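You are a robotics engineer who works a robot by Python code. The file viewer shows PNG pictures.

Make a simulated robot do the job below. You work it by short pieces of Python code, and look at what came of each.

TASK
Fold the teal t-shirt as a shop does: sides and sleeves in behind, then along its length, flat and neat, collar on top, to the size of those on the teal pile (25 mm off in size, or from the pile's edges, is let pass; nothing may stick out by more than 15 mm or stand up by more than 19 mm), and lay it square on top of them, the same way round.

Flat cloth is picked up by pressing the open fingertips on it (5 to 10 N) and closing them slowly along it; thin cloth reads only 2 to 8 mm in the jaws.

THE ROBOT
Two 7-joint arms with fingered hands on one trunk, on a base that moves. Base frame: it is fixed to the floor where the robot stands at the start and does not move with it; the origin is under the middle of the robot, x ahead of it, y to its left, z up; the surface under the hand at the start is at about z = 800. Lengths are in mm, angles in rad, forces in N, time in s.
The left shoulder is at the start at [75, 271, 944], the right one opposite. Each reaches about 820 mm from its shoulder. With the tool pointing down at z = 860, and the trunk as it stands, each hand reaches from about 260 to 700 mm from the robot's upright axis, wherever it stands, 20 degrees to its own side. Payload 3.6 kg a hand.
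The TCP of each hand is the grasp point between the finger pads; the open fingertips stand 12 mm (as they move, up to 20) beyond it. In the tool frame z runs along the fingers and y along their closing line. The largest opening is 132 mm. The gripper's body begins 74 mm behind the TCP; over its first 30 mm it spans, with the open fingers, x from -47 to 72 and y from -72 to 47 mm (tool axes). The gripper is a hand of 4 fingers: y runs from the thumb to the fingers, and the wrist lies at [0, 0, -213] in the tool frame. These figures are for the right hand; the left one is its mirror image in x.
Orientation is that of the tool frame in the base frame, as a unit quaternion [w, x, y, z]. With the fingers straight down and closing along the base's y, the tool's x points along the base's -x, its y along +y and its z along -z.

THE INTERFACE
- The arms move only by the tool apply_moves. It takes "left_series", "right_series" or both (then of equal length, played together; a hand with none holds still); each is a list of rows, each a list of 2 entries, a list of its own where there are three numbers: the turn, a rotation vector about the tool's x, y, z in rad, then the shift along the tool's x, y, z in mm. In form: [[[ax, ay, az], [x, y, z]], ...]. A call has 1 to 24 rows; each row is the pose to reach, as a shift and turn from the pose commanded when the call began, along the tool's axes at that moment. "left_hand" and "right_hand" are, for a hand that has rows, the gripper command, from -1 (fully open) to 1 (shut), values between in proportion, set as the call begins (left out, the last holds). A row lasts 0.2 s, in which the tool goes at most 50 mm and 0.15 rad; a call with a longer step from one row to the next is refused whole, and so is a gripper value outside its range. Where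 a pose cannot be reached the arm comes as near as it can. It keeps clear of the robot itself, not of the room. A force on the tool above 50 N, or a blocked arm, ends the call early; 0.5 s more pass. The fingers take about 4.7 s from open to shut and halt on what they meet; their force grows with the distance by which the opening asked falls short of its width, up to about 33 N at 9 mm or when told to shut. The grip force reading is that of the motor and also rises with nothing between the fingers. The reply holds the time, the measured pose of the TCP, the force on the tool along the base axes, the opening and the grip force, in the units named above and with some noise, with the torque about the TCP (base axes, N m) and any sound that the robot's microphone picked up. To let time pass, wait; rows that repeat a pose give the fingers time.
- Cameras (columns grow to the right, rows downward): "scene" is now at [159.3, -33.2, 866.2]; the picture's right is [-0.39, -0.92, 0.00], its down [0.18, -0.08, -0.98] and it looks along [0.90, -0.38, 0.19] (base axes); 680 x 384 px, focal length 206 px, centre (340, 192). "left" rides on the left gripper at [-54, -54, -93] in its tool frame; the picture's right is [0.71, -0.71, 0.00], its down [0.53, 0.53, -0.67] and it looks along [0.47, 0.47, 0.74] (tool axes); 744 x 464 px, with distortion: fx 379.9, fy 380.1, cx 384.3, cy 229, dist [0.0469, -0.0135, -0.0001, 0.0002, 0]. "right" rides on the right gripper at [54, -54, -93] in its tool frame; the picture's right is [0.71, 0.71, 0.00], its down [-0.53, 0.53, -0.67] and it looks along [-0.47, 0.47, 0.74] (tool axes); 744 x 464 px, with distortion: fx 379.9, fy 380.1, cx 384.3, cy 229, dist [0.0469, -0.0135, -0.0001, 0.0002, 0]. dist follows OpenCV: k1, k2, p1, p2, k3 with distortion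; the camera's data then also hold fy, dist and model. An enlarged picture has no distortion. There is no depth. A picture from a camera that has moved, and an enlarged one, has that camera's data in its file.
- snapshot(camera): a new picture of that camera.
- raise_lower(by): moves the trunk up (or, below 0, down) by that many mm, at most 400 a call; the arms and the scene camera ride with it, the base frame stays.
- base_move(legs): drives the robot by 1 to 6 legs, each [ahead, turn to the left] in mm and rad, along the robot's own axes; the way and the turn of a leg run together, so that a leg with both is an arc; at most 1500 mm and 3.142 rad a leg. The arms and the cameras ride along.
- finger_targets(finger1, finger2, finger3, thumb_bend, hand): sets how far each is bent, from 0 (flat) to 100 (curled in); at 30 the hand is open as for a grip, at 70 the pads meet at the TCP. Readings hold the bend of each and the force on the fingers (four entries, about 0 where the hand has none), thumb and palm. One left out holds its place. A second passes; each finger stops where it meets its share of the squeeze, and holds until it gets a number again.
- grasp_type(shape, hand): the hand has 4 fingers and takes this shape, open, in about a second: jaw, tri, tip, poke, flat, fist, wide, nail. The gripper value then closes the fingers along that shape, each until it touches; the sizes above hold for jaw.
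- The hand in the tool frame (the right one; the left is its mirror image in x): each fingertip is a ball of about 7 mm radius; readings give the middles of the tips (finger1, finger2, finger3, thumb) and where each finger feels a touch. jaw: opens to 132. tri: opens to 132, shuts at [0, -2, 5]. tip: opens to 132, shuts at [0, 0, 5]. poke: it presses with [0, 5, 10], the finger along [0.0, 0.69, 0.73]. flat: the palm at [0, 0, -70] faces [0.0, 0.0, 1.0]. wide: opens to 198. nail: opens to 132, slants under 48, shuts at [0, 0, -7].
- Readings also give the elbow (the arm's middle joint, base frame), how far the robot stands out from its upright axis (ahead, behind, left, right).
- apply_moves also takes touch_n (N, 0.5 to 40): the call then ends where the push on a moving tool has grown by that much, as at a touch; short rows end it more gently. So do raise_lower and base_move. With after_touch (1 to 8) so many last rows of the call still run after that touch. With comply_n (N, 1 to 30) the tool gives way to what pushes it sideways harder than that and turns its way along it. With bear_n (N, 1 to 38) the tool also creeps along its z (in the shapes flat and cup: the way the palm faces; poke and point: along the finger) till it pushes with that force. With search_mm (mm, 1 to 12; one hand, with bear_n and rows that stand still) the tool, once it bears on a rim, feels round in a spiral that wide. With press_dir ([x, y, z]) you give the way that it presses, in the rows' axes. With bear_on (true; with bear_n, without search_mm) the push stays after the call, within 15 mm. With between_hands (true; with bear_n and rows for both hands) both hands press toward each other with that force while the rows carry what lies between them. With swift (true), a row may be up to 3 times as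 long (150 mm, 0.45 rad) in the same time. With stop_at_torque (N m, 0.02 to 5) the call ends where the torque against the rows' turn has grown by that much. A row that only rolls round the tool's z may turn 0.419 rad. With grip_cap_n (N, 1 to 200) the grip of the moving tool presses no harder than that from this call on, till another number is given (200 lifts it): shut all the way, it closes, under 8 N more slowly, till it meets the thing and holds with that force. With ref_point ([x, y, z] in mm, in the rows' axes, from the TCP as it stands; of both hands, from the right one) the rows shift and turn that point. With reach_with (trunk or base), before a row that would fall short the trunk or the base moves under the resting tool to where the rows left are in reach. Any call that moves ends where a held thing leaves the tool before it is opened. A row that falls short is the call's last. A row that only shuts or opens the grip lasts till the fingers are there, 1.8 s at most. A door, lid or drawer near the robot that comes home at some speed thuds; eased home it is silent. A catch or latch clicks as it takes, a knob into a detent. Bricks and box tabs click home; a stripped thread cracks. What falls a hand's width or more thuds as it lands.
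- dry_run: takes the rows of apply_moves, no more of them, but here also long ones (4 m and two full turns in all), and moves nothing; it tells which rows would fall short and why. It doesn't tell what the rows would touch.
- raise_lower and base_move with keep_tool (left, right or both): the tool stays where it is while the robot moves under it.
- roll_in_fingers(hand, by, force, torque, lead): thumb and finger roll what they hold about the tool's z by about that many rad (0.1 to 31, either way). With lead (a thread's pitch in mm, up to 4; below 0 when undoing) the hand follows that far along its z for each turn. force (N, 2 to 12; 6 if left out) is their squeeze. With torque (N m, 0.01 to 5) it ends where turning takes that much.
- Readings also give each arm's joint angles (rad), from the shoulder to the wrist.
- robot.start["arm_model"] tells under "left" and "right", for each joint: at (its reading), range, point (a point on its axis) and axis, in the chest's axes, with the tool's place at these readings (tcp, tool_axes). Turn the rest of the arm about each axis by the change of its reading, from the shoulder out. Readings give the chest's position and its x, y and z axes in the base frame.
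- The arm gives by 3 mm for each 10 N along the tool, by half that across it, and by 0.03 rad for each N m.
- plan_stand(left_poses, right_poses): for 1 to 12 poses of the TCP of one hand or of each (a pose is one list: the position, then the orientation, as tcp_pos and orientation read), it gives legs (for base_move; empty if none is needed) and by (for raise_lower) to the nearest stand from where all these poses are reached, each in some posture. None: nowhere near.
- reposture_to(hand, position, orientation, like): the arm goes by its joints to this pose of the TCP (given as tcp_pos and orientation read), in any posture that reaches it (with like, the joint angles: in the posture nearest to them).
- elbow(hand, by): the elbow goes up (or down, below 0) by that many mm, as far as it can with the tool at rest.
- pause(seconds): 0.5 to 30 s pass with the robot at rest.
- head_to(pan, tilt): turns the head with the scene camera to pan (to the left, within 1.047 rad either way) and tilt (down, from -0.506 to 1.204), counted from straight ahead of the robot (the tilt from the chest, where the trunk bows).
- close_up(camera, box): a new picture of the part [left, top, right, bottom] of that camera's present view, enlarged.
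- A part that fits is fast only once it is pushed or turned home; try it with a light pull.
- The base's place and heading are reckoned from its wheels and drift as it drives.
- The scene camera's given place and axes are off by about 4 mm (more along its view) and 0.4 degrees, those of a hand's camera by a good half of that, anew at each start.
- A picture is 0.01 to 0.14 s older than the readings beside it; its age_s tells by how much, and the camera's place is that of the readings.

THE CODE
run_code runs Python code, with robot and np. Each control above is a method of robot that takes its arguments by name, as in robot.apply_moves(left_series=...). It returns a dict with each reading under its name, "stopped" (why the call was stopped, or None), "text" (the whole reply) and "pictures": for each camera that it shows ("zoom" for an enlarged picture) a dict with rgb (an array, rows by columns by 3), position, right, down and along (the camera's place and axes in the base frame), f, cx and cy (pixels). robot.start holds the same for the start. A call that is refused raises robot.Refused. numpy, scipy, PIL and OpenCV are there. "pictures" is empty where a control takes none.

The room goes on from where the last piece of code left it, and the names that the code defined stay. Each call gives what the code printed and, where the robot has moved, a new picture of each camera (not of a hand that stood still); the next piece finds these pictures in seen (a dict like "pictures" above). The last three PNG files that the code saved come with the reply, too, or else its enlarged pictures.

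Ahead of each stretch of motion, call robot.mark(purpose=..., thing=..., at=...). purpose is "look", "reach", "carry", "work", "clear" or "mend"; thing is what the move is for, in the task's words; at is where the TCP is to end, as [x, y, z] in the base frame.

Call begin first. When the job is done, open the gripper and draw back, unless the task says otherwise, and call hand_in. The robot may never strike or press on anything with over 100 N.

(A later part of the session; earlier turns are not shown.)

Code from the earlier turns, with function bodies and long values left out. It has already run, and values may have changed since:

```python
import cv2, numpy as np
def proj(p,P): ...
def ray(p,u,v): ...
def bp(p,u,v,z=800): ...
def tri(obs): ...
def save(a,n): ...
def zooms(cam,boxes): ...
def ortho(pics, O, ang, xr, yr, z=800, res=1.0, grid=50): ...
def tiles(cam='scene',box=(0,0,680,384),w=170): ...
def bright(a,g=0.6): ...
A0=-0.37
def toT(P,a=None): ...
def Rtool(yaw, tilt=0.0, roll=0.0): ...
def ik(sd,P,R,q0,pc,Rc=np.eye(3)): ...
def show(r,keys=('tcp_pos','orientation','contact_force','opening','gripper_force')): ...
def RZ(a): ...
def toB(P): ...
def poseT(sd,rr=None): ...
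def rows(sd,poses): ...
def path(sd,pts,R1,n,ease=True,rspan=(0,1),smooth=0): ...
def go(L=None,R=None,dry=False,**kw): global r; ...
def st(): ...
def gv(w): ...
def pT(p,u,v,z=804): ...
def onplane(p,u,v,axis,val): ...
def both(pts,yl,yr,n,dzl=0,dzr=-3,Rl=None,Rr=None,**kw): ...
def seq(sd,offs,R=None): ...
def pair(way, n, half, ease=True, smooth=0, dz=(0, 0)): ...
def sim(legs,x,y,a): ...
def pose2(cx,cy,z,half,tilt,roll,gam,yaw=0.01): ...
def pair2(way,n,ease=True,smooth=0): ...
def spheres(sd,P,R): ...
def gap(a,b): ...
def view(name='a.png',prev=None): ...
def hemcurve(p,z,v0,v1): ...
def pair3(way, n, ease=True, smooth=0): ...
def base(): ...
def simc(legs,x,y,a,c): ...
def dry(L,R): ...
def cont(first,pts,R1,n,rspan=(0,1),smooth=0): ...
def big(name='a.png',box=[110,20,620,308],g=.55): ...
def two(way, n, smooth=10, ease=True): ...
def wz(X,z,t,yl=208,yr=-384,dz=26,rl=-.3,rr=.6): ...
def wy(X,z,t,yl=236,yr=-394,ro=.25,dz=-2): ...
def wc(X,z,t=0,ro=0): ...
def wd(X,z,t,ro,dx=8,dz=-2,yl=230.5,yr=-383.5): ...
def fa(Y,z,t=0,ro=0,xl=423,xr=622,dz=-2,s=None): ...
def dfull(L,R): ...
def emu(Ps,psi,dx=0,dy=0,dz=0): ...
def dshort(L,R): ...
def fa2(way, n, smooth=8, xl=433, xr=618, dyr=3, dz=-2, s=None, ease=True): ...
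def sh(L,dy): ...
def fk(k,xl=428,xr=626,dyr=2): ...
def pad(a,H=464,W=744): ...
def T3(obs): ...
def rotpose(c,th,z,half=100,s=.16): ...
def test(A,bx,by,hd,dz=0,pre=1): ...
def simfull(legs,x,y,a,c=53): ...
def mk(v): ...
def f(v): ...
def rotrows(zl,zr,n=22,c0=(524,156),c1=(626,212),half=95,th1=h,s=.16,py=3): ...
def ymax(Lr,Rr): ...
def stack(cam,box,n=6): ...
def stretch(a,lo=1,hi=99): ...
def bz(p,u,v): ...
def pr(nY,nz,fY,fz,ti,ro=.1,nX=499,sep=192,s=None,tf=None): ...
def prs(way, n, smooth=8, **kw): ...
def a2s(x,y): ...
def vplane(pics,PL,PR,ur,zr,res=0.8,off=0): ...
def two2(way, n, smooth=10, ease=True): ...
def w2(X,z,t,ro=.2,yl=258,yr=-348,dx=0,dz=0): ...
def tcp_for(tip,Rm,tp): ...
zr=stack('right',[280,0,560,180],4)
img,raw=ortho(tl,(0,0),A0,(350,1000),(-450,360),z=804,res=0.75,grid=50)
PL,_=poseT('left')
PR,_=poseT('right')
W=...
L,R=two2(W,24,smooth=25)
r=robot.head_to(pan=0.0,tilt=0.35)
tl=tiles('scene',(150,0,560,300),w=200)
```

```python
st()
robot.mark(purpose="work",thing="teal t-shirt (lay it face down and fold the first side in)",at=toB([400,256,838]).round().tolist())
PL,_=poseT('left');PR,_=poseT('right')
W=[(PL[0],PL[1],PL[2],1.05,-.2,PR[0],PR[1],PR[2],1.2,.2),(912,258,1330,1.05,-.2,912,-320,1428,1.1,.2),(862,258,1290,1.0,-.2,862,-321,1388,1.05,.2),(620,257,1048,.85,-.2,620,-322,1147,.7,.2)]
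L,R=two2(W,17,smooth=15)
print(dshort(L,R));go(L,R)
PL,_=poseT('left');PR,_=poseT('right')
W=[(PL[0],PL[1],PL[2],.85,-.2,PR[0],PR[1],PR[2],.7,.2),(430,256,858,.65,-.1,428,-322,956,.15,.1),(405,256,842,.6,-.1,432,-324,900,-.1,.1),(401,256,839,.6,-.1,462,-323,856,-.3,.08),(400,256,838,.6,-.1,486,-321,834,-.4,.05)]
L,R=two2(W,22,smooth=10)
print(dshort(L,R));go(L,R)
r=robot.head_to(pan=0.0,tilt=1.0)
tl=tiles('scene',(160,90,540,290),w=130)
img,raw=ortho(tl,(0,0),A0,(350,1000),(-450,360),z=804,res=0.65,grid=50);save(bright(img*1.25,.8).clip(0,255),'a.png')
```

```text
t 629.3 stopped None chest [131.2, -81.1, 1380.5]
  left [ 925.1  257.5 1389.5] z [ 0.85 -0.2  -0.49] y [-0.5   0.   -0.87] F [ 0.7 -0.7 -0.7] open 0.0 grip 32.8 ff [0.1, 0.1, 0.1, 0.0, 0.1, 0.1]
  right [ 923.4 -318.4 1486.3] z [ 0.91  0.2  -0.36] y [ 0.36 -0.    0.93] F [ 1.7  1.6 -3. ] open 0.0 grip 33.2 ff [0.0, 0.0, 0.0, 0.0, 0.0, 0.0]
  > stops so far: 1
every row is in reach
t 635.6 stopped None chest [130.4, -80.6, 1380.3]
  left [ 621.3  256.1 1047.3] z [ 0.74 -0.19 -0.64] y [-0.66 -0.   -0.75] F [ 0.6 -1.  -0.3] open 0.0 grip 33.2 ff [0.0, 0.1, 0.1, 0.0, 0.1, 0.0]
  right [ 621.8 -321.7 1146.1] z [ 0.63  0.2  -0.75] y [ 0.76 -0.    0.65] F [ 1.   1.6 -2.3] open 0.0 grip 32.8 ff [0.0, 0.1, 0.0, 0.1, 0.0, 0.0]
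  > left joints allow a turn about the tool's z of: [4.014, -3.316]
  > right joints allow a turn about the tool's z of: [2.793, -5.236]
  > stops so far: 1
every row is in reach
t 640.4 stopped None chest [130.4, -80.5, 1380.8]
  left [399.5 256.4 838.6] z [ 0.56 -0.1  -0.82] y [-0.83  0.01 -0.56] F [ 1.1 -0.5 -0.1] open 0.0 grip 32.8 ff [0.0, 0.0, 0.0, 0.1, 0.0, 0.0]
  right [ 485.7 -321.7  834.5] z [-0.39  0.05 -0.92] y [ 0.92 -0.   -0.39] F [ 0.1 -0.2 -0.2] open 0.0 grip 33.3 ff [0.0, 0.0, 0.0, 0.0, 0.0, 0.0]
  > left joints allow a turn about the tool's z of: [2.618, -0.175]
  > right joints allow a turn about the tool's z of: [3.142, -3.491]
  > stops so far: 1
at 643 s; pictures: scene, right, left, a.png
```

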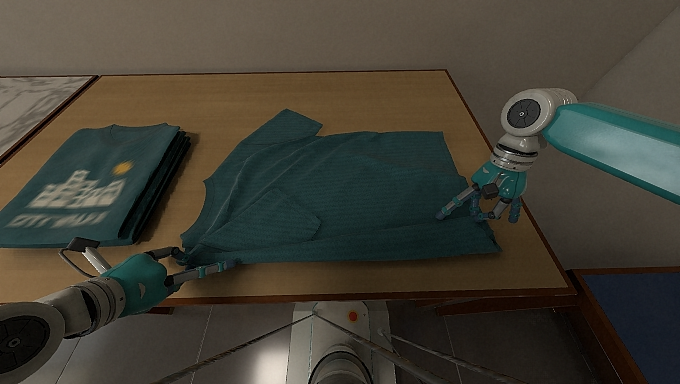

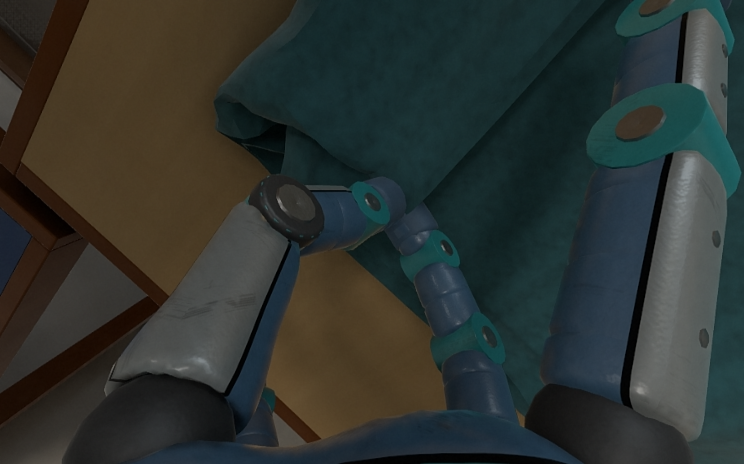

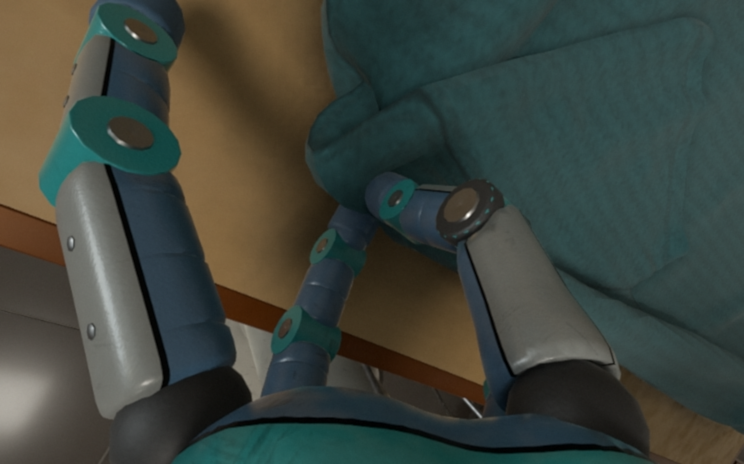

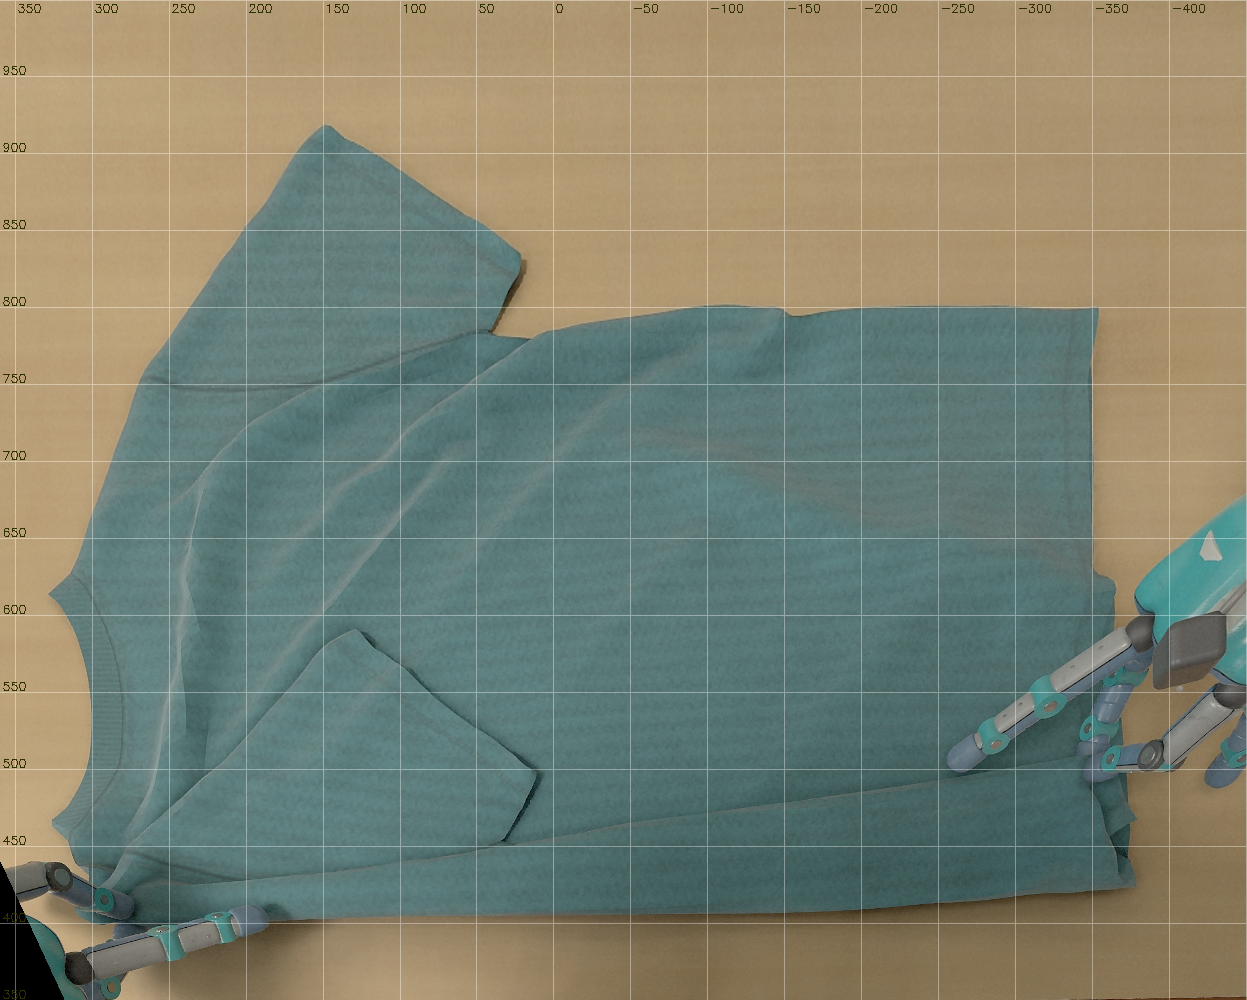

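```python
st()
robot.mark(purpose="work",thing="teal t-shirt (smooth the first sleeve in)",at=toB([402,256,836]).round().tolist())
PL,RL=poseT('left');PR,RR=poseT('right')
L=path('left',[[470,252,915],[590,234,1000]],None,10,smooth=15)
L=cont(L,[[490,253,905],[402,257,837]],RL,12,smooth=15)
R=path('right',[[496,-321,845]],None,10)
R=cont(R,[[488,-322,833]],RR,12)
print([round(np.linalg.norm(a[0]-b[0])) for a,b in zip(L,R)])
print(dshort(L,R));go(L,R)
tl=tiles('scene',(160,90,540,290),w=130)
img,raw=ortho(tl,(0,0),A0,(350,1000),(-450,360),z=804,res=0.65,grid=50);save(bright(img*1.25,.8).clip(0,255),'a.png')
```

```text
t 641.8 stopped None chest [130.0, -80.5, 1380.8]
  left [399.5 256.3 838.8] z [ 0.56 -0.1  -0.82] y [-0.83  0.01 -0.56] F [ 1.  -0.5 -0.1] open 0.0 grip 33.0 ff [0.1, 0.1, 0.0, 0.0, 0.0, 0.0]
  right [ 485.6 -321.7  834.8] z [-0.39  0.05 -0.92] y [ 0.92 -0.01 -0.39] F [-0.1 -0.1 -0.1] open 0.0 grip 32.7 ff [0.0, 0.1, 0.0, 0.0, 0.0, 0.1]
  > stops so far: 1
[583, 581, 579, 578, 577, 577, 578, 580, 582, 584, 582, 579, 578, 577, 577, 578, 578, 579, 580, 582, 584, 585]
left row 2, 3, 4, 5, 6, 7, 8, 9, 10, 11, 12, 13, 14, 15, 16, 17, 18, 19   would meet the robot's body short by 5.0 mm and 0.0 rad
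t 644.0 stopped None chest [130.0, -80.3, 1380.7]
  left [417.5 255.4 858.3] z [ 0.56 -0.1  -0.82] y [-0.83  0.01 -0.56] F [ 0.4 -0.3  0. ] open 0.0 grip 33.0 ff [0.0, 0.0, 0.1, 0.0, 0.0, 0.0]
  right [ 486.8 -321.4  835.9] z [-0.39  0.05 -0.92] y [ 0.92 -0.01 -0.39] F [ 0.   0.  -0.1] open 0.0 grip 33.1 ff [0.0, 0.1, 0.1, 0.0, 0.0, 0.0]
  > left hand out of reach, approached as far as the arm can: row 2 (row 2: the arm would meet the robot's body; short by 5.0 mm and 0.0 rad)
  > left joints allow a turn about the tool's z of: [2.618, 0.0]
  > right joints allow a turn about the tool's z of: [3.142, -3.491]
  > stops so far: 1
at 644 s; pictures: scene, left, a.png
```

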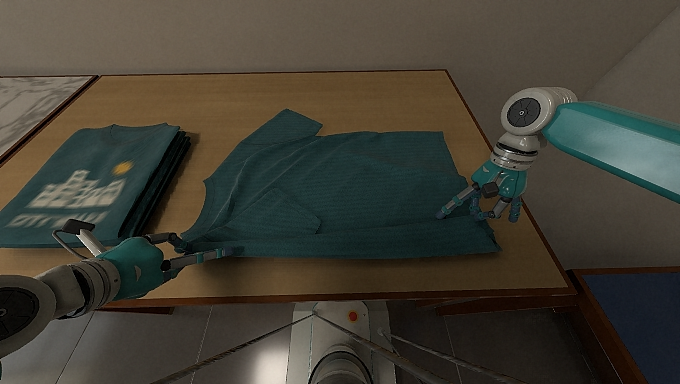

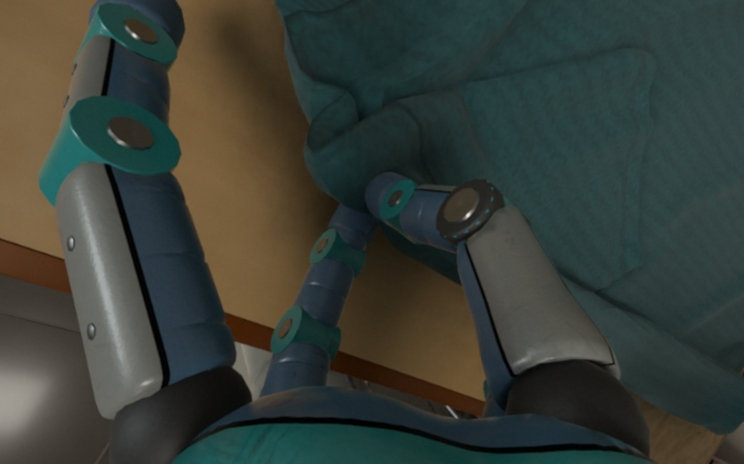

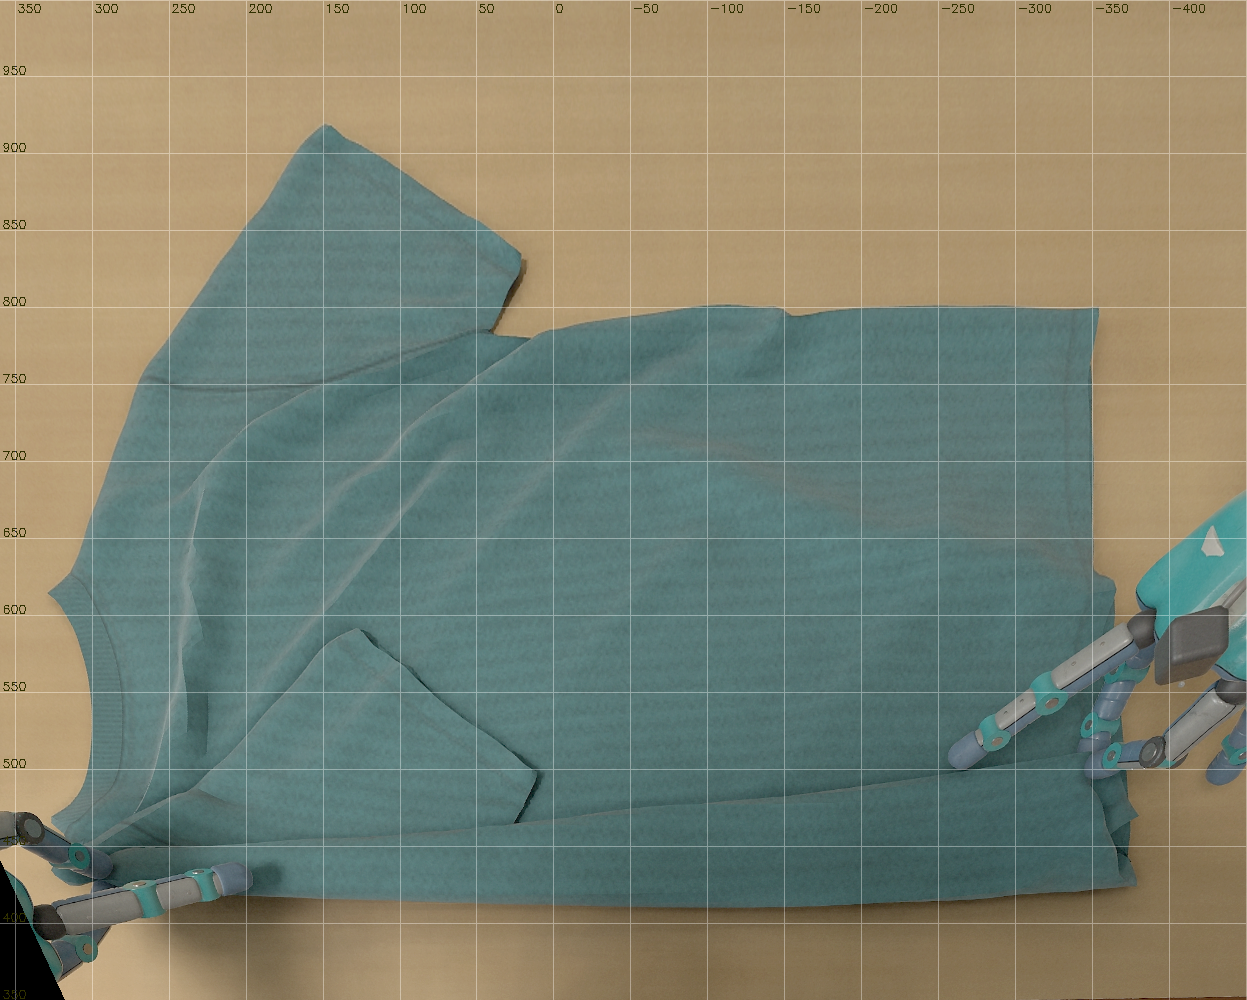

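```python
PL,RL=poseT('left');PR,RR=poseT('right');print(r['left_joint angles'],toT(r['left_elbow']))
cands={}
for nm,Rm in [('yaw-.3',Rtool(np.pi-.3,-.6,.1)),('yaw-.5',Rtool(np.pi-.5,-.6,.1)),('tilt.8',Rtool(np.pi,-.8,.2)),('yaw-.3 t.8',Rtool(np.pi-.3,-.8,.2)),('tilt.3',Rtool(np.pi-.2,-.3,.1))]:
    L=path('left',[[470,252,915],[590,234,1000]],Rm,10,smooth=15,rspan=(0,.4))
    L=cont(L,[[490,253,905],[402,257,837]],Rtool(np.pi-.25,-.6,.1),12,smooth=15)
    R=path('right',[[496,-321,845]],None,10);R=cont(R,[[488,-322,833]],RR,12)
    cands[nm]=(L,R);print(nm,dshort(L,R))
```

```text
[-0.59, -0.12, 0.04, 1.984, -2.862, 0.885, -0.421] [  26.46327392  208.58503094 1105.9       ]
yaw-.3 every row is in reach
yaw-.5 every row is in reach
tilt.8 every row is in reach
yaw-.3 t.8 every row is in reach
tilt.3 left row 1, 2, 3, 4, 5, 6, 7, 8, 9, 10, 11, 12, 13, 14, 15, 16   would meet the robot's body short by 9.0 mm and 0.035 rad
at 644 s; pictures: scene
```

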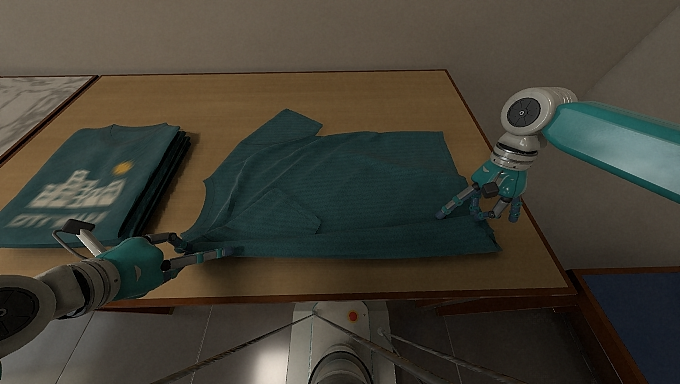

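```python
def run(L,R,**kw):
    Ld=L if L is not None else seq('left',[[0,0,0]]*len(R));Rd=R if R is not None else seq('right',[[0,0,0]]*len(L))
    t=dshort(Ld,Rd)
    if not t.startswith('every'): raise Exception(t)
    return go(L,R,**kw)
run(*cands['yaw-.3 t.8'])
tl=tiles('scene',(160,90,540,290),w=130)
img,raw=ortho(tl,(0,0),A0,(350,1000),(-450,360),z=804,res=0.65,grid=50);save(bright(img*1.25,.8).clip(0,255),'a.png')
```

```text
t 649.1 stopped None chest [130.0, -80.5, 1380.5]
  left [401.7 256.9 837. ] z [ 0.52 -0.24 -0.82] y [-0.8   0.2  -0.57] F [ 0.6 -0.5  0. ] open 0.0 grip 33.0 ff [0.0, 0.1, 0.0, 0.0, 0.0, 0.0]
  right [ 488.3 -322.4  833. ] z [-0.39  0.05 -0.92] y [ 0.92 -0.01 -0.39] F [ 0.1  0.1 -0.3] open 0.0 grip 33.3 ff [0.1, 0.0, 0.0, 0.1, 0.0, 0.1]
  > left joints allow a turn about the tool's z of: [3.142, -0.698]
  > right joints allow a turn about the tool's z of: [3.142, -3.491]
  > stops so far: 1
at 649 s; pictures: scene, left, a.png
```

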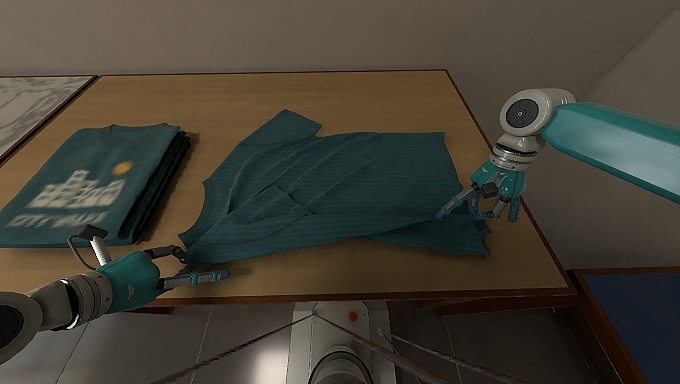

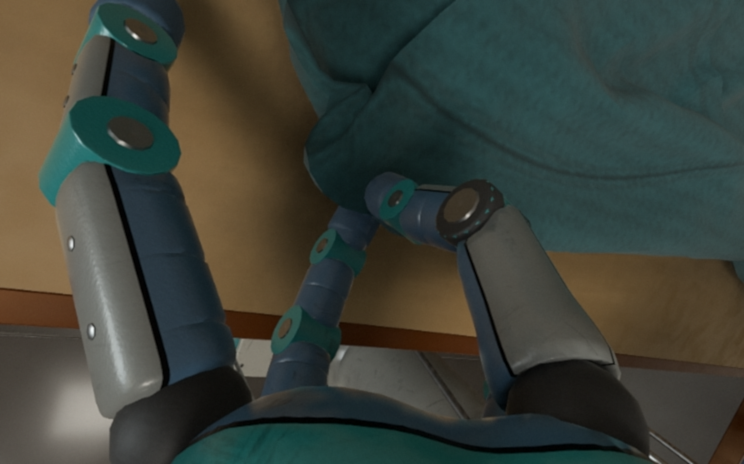

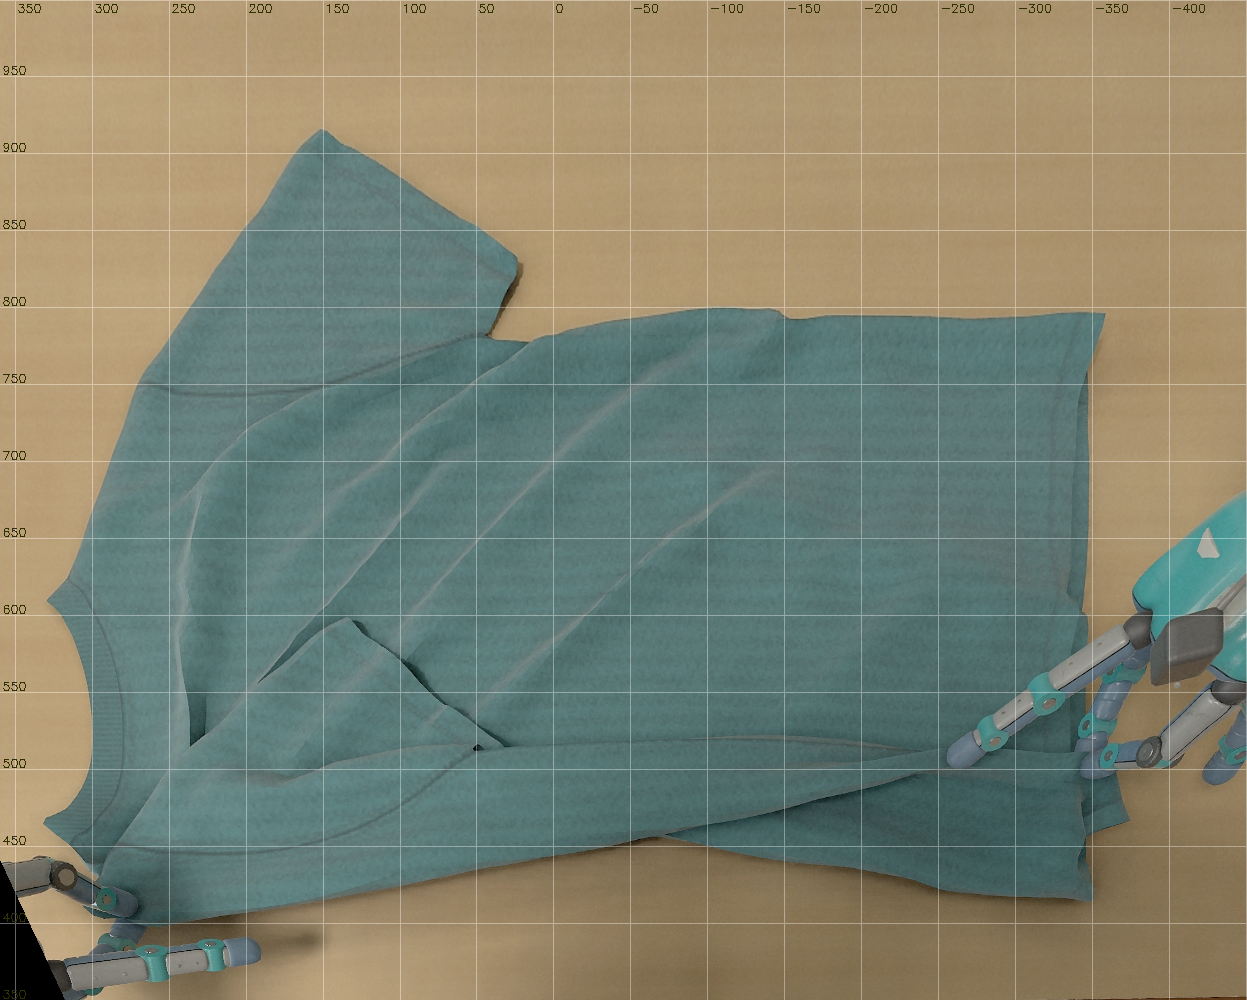

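```python
robot.mark(purpose="mend",thing="teal t-shirt (take the side fold at the hem)",at=toB([425,-310,816]).round().tolist())
PR,RR=poseT('right')
R=seq('right',[[0,0,-2],[1,0,-4],[2,0,-5],[3,0,-4],[4,0,-1],[6,0,5]])
R=cont(R,[PR+[8,0,35],[470,-325,885],[425,-330,880]],Rtool(0,0,0),9,smooth=15)
run(None,R,right_hand=gv(44))
zr=stack('right',[200,0,640,270],3)
img,raw=ortho([zr],(0,0),A0,(380,580),(-400,-240),z=810,res=0.22,grid=20);save(bright(img*1.5,.7).clip(0,255),'a.png')
zs=stack('scene',[400,190,540,270],4)
save(cv2.resize(bright(zs['f32']*1.5,.55).clip(0,255),None,fx=2,fy=2,interpolation=cv2.INTER_CUBIC),'b.png')
```

```text
t 652.7 stopped None chest [129.9, -80.5, 1380.6]
  left [401.8 256.9 836.8] z [ 0.52 -0.24 -0.82] y [-0.8   0.2  -0.57] F [ 0.6 -0.3 -0.1] open 0.0 grip 33.7 ff [0.0, 0.1, 0.0, 0.1, 0.0, 0.1]
  right [ 424.8 -329.5  880. ] z [-0.  0. -1.] y [ 1.  0. -0.] F [ 0.1  0.3 -0.6] open 45.0 grip 0.3 ff [0.0, 0.1, 0.1, 0.0, 0.0, 0.0]
  > right joints allow a turn about the tool's z of: [2.793, -5.061]
  > stops so far: 1
at 653 s; pictures: scene, right, a.png, b.png
```

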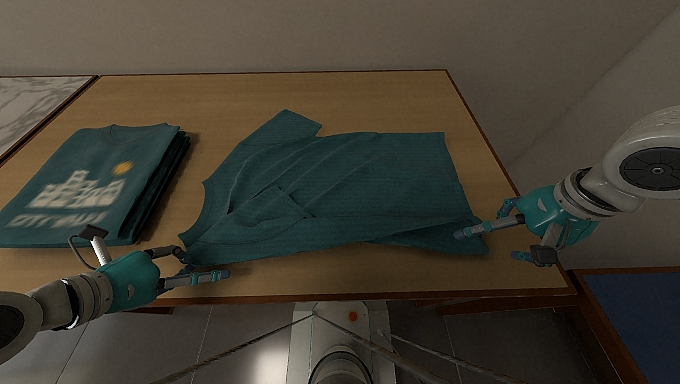

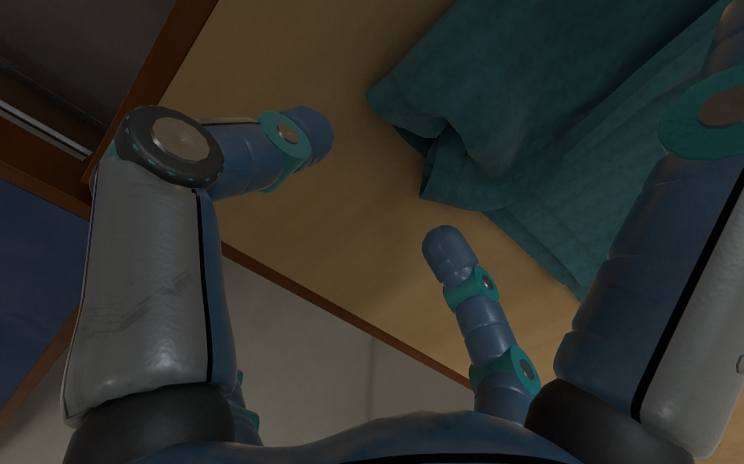

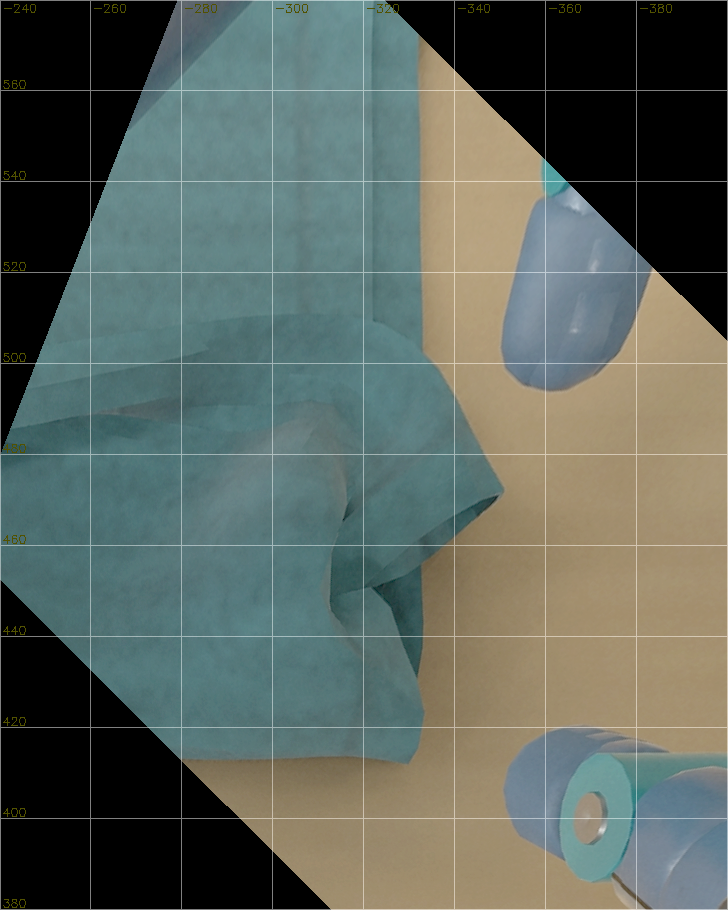

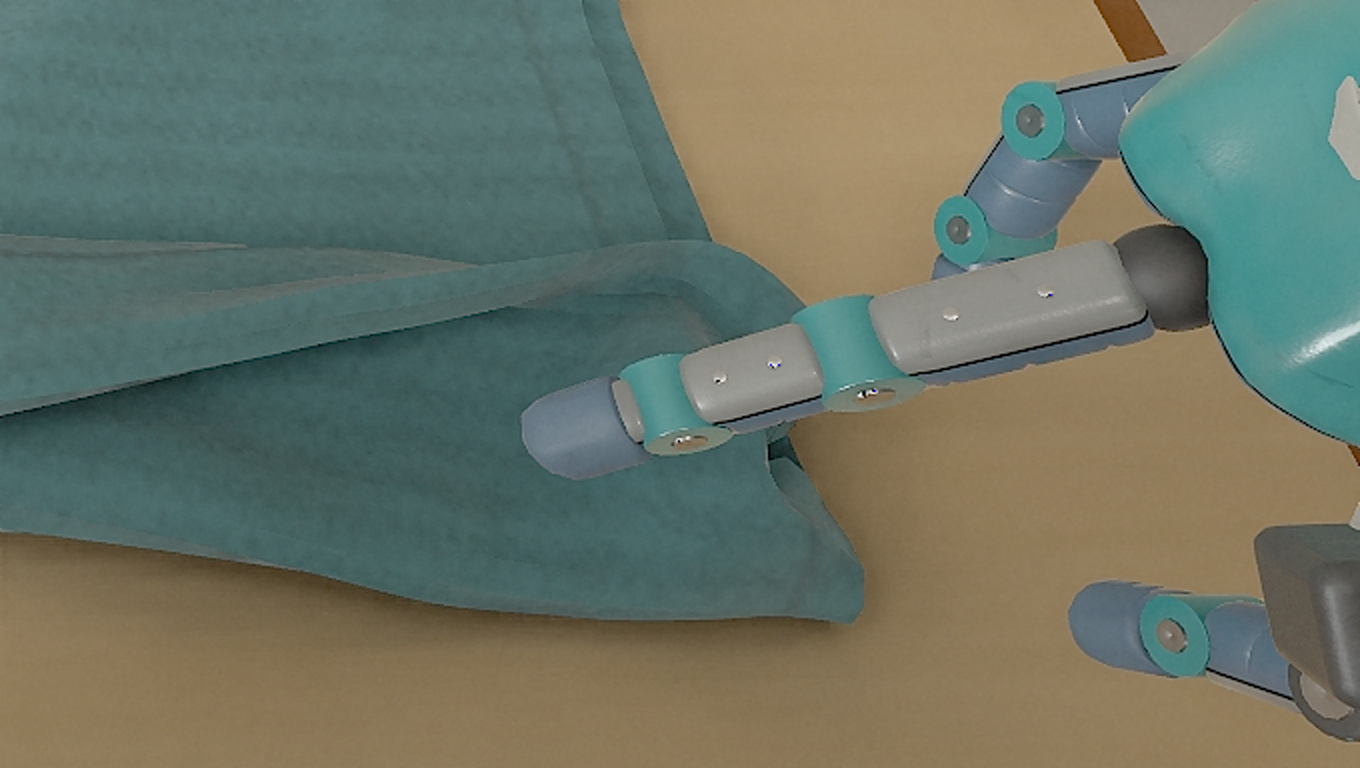

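```python
st()
run(None,path('right',[[433,-292,855],[435,-288,838]],Rtool(0),8,smooth=8),right_hand=gv(54))
go(None,seq('right',[[0,0,-3*i] for i in range(1,12)]),touch_n=5)
print(r['right_fingertips'])
go(None,seq('right',[[0,0,0]]*12),right_hand=1,bear_n=8)
run(None,path('right',[poseT('right')[0]+[0,-8,45]],Rtool(0,.3,.1),6))
z1=big('a.png',[400,190,560,290],.5)
```

```text
t 652.7 stopped None chest [129.9, -80.5, 1380.6]
  left [401.8 256.9 836.8] z [ 0.52 -0.24 -0.82] y [-0.8   0.2  -0.57] F [ 0.6 -0.3 -0.1] open 0.0 grip 33.7 ff [0.0, 0.1, 0.0, 0.1, 0.0, 0.1]
  right [ 424.8 -329.5  880. ] z [-0.  0. -1.] y [ 1.  0. -0.] F [ 0.1  0.3 -0.6] open 45.0 grip 0.3 ff [0.0, 0.1, 0.1, 0.0, 0.0, 0.0]
  > right joints allow a turn about the tool's z of: [2.793, -5.061]
  > stops so far: 1
t 654.8 stopped None chest [129.9, -80.5, 1380.6]
  left [401.7 256.8 836.8] z [ 0.52 -0.24 -0.82] y [-0.8   0.2  -0.57] F [ 0.6 -0.4  0. ] open 0.0 grip 32.9 ff [0.0, 0.0, 0.0, 0.0, 0.1, 0.0]
  right [ 435.  -288.6  837.6] z [ 0.  0. -1.] y [1. 0. 0.] F [-0.1  0.3 -0.2] open 54.6 grip 0.1 ff [0.0, 0.0, 0.0, 0.0, 0.0, 0.1]
  > right joints allow a turn about the tool's z of: [2.618, -5.236]
  > stops so far: 1
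t 657.3 stopped stopped in row 10 (right hand): the force on the tool changed by as much as was asked; the commanded pose now lies on the row's line, as far along as the tool got chest [129.8, -80.2, 1380.5]
  left [401.7 256.9 836.7] z [ 0.52 -0.24 -0.82] y [-0.8   0.2  -0.57] F [ 0.7 -0.2  0. ] open 0.0 grip 33.5 ff [0.0, 0.0, 0.0, 0.0, 0.0, 0.0]
  right [ 435.3 -288.6  815.3] z [ 0.01  0.   -1.  ] y [1.   0.   0.01] F [ 0.  -0.1  2. ] open 55.0 grip 0.0 ff [0.1, 0.1, 0.0, 0.0, 0.1, 0.0]
  > right joints allow a turn about the tool's z of: [2.443, -5.236]
  > stops so far: 1
  > stopped in row 10 (right hand): the force on the tool changed by as much as was asked; the commanded pose now lies on the row's line, as far along as the tool got
[[95.9, -0.2, -9.0], [-0.4, 32.9, 4.8], [-95.4, 0.3, -9.9], [0.1, -34.8, 5.6]]
t 663.3 stopped None chest [129.4, -80.0, 1380.6]
  left [401.4 257.1 836.8] z [ 0.52 -0.24 -0.82] y [-0.8   0.2  -0.57] F [ 0.6 -0.4  0.1] open 0.0 grip 33.3 ff [0.0, 0.0, 0.0, 0.1, 0.0, 0.1]
  right [ 435.2 -287.8  811.1] z [ 0.01  0.01 -1.  ] y [1.   0.   0.01] F [-1.2 -0.5  7.7] open 10.9 grip 33.1 ff [0.0, 0.0, 0.0, 0.0, 0.0, 0.0]
  > right joints allow a turn about the tool's z of: [2.443, -5.236]
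  > stops so far: 1
t 665.6 stopped None chest [130.0, -80.3, 1380.6]
  left [401.8 257.  836.8] z [ 0.52 -0.24 -0.82] y [-0.8   0.2  -0.57] F [ 0.6 -0.3 -0.1] open 0.0 grip 33.0 ff [0.0, 0.0, 0.1, 0.1, 0.0, 0.0]
  right [ 435.2 -295.4  851.4] z [ 0.29  0.09 -0.95] y [0.96 0.   0.29] F [ 0.6  1.  -1.2] open 10.8 grip 32.8 ff [0.0, 0.1, 0.0, 0.0, 0.0, 0.0]
  > right joints allow a turn about the tool's z of: [2.094, -5.585]
  > stops so far: 1
at 666 s; pictures: scene, right, a.png
```

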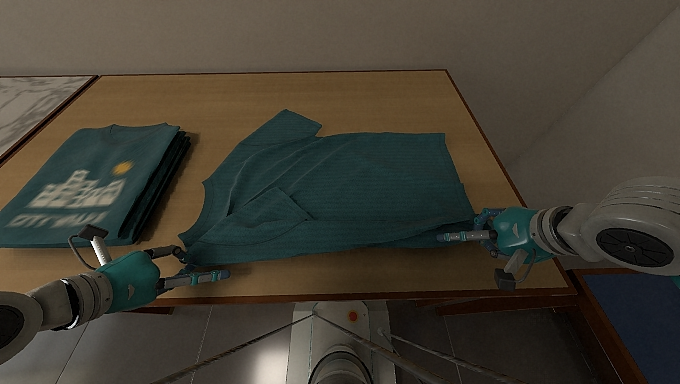

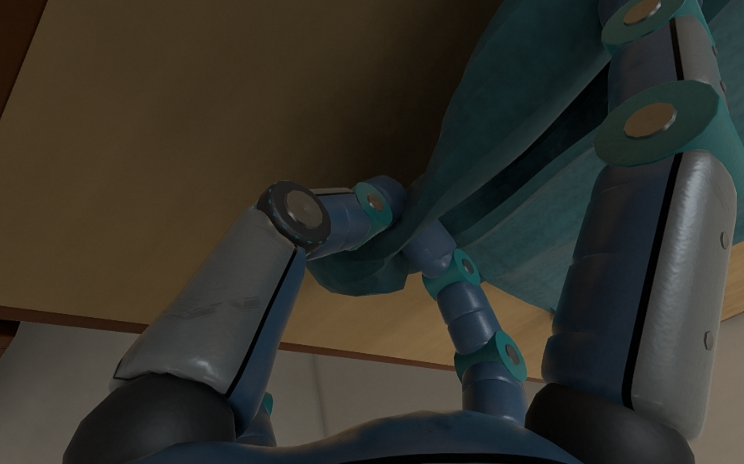

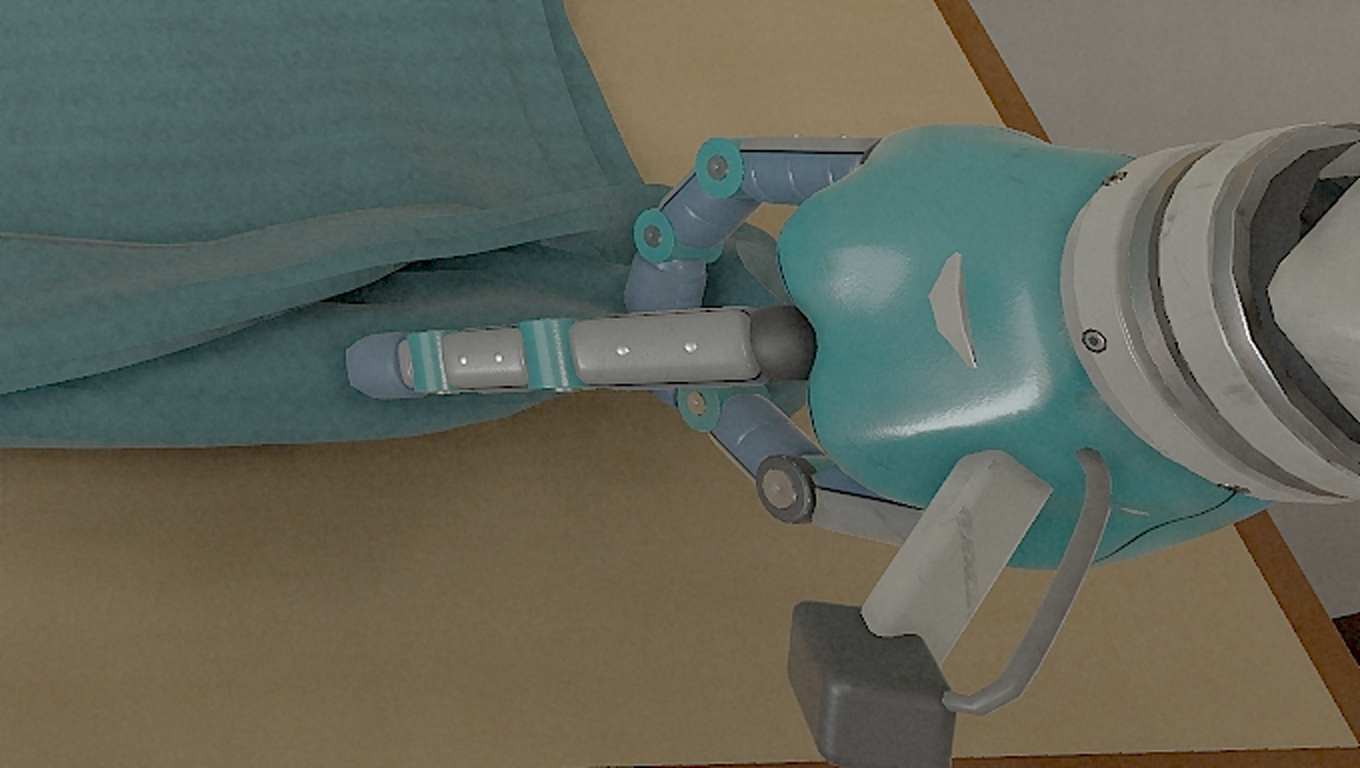

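```python
robot.mark(purpose="mend",thing="teal t-shirt (hang it by the first fold line)",at=toB([915,258,1370]).round().tolist())
PL,RL=poseT('left');PR,RR=poseT('right')
W=[(PL[0],PL[1],PL[2],.6,-.1,PR[0],PR[1],PR[2],.3,.1),(480,257,930,.8,-.2,490,-312,930,.55,.15),(680,258,1140,.9,-.2,680,-324,1135,.8,.2),(850,258,1330,1.0,-.2,850,-328,1320,1.0,.2),(915,258,1370,1.05,-.2,915,-329,1358,1.05,.2)]
L,R=two2(W,22,smooth=25)
L=[(P,RZ(-.27*max(0,1-i/12))@Rm) for i,(P,Rm) in enumerate(L)]
run(L,R)
r=robot.head_to(pan=0.0,tilt=0.35)
tl=tiles('scene',(150,0,560,300),w=200)
tl=tiles('scene',(150,0,560,300),w=200)
save(vplane(tl,poseT('left')[0],poseT('right')[0],(-120,720),(800,1450),res=.8,off=3),'a.png')
```

```text
t 670.6 stopped None chest [131.5, -80.9, 1381.3]
  left [ 916.6  258.2 1368.8] z [ 0.85 -0.2  -0.49] y [-0.5  -0.   -0.87] F [ 0.6 -1.7 -0.5] open 0.0 grip 33.1 ff [0.0, 0.0, 0.0, 0.1, 0.0, 0.1]
  right [ 916.6 -331.2 1357.7] z [ 0.85  0.2  -0.49] y [ 0.5  -0.    0.87] F [ 1.5  2.3 -2.7] open 10.3 grip 32.9 ff [0.0, 0.0, 0.0, 0.1, 0.0, 0.0]
  > left joints allow a turn about the tool's z of: [3.316, -3.142]
  > right joints allow a turn about the tool's z of: [3.84, -3.316]
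  > stops so far: 1
at 674 s; pictures: scene, right, left, a.png
```

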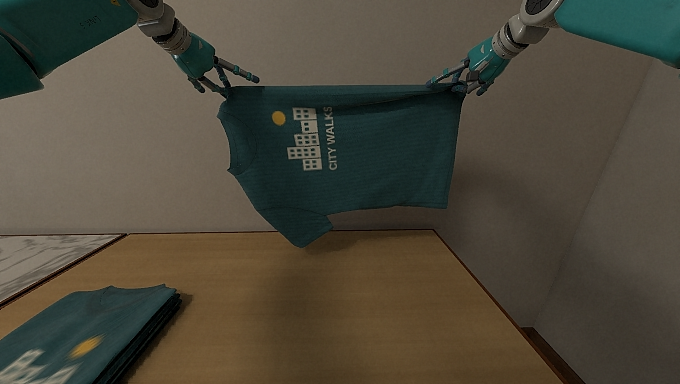

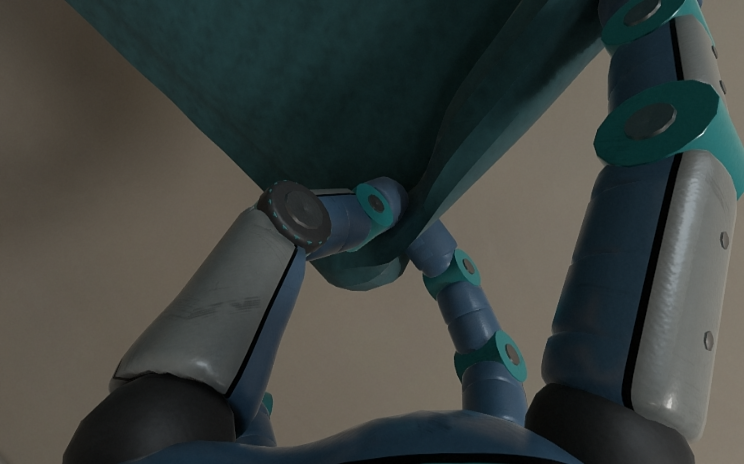

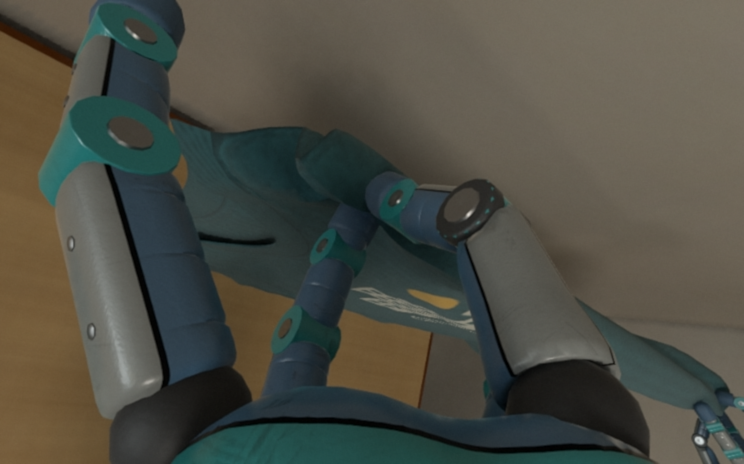

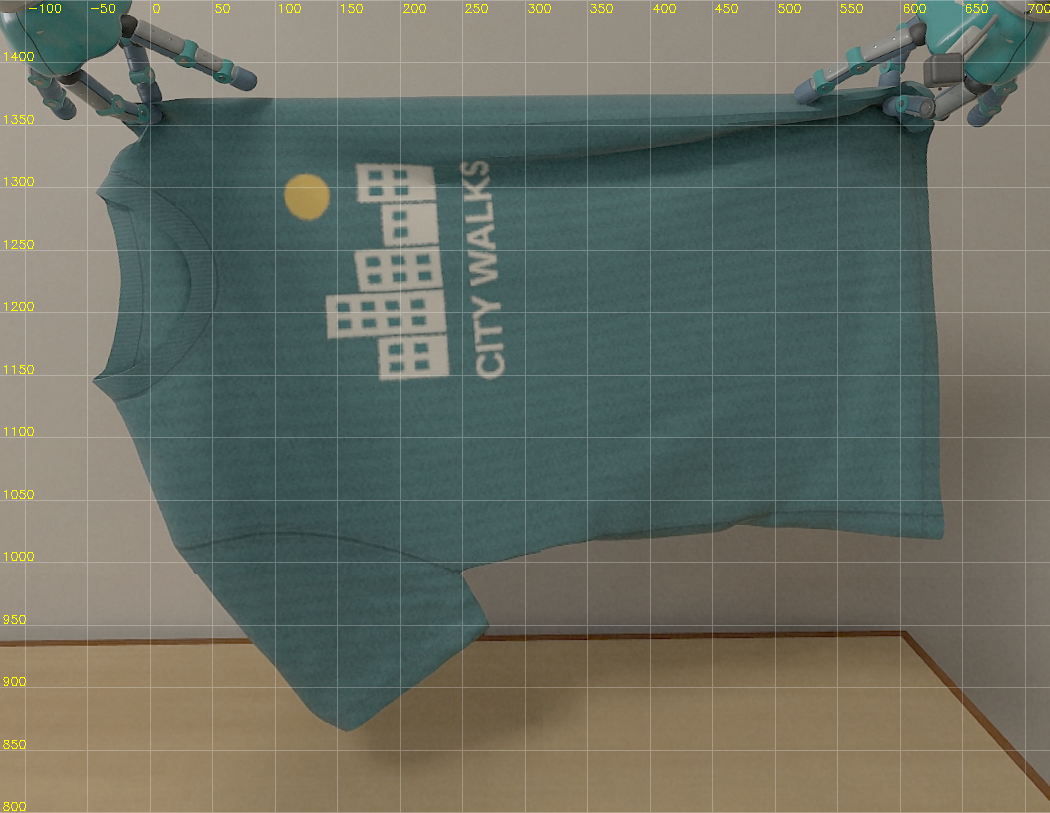

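```python
robot.mark(purpose="work",thing="teal t-shirt (lay it face down with the first side folded in)",at=toB([400,256,836]).round().tolist())
PL,_=poseT('left');PR,_=poseT('right')
W=[(PL[0],PL[1],PL[2],1.05,-.2,PR[0],PR[1],PR[2],1.05,.2),(922,258,1325,1.05,-.2,922,-330,1285,1.05,.2),(860,258,1262,1.0,-.2,860,-330,1220,1.0,.2),(640,257,1050,.9,-.2,645,-330,1010,.95,.2)]
L,R=two2(W,16,smooth=15);run(L,R)
PL,_=poseT('left');PR,_=poseT('right')
W=[(PL[0],PL[1],PL[2],.9,-.2,PR[0],PR[1],PR[2],.95,.2),(500,257,915,.8,-.15,520,-330,885,.9,.15),(420,257,868,.7,-.1,452,-330,866,.85,.1),(392,257,862,.7,-.1,424,-329,864,.8,.1),(396,257,845,.65,-.1,430,-328,846,.7,.08),(400,256,834,.55,-.08,436,-326,832,.55,.05)]
L,R=two2(W,22,smooth=6)
L=[(P,RZ(-.22*min(1,i/10))@Rm) for i,(P,Rm) in enumerate(L)]
run(L,R)
r=robot.head_to(pan=0.0,tilt=1.0)
tl=tiles('scene',(160,90,540,290),w=130)
img,raw=ortho(tl,(0,0),A0,(350,1000),(-450,360),z=804,res=0.65,grid=50);save(bright(img*1.25,.8).clip(0,255),'a.png')
```

```text
t 677.1 stopped None chest [130.2, -80.6, 1381.1]
  left [ 639.5  257.2 1051. ] z [ 0.77 -0.2  -0.61] y [-0.62  0.   -0.79] F [ 0.7 -1.5 -0.5] open 0.0 grip 33.3 ff [0.0, 0.1, 0.0, 0.0, 0.0, 0.0]
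  right [ 643.9 -328.  1010.8] z [ 0.8   0.2  -0.57] y [ 0.58 -0.    0.81] F [ 1.3  2.5 -2.4] open 10.3 grip 33.6 ff [0.0, 0.0, 0.1, 0.1, 0.0, 0.1]
  > left joints allow a turn about the tool's z of: [4.014, -1.571]
  > right joints allow a turn about the tool's z of: [2.269, -5.76]
  > stops so far: 1
t 682.2 stopped None chest [129.4, -80.3, 1381.1]
  left [398.8 255.9 835.1] z [ 0.49 -0.19 -0.85] y [-0.83  0.19 -0.52] F [ 0.4 -1.5  0.2] open 0.0 grip 32.8 ff [0.0, 0.0, 0.1, 0.1, 0.0, 0.0]
  right [ 435.6 -325.9  831.8] z [ 0.53  0.06 -0.85] y [ 0.85 -0.    0.53] F [ 0.4  1.9 -1.1] open 10.3 grip 32.9 ff [0.0, 0.1, 0.0, 0.0, 0.0, 0.0]
  > left joints allow a turn about the tool's z of: [3.142, -1.222]
  > right joints allow a turn about the tool's z of: [1.571, -5.76]
  > stops so far: 1
at 684 s; pictures: scene, right, left, a.png
```

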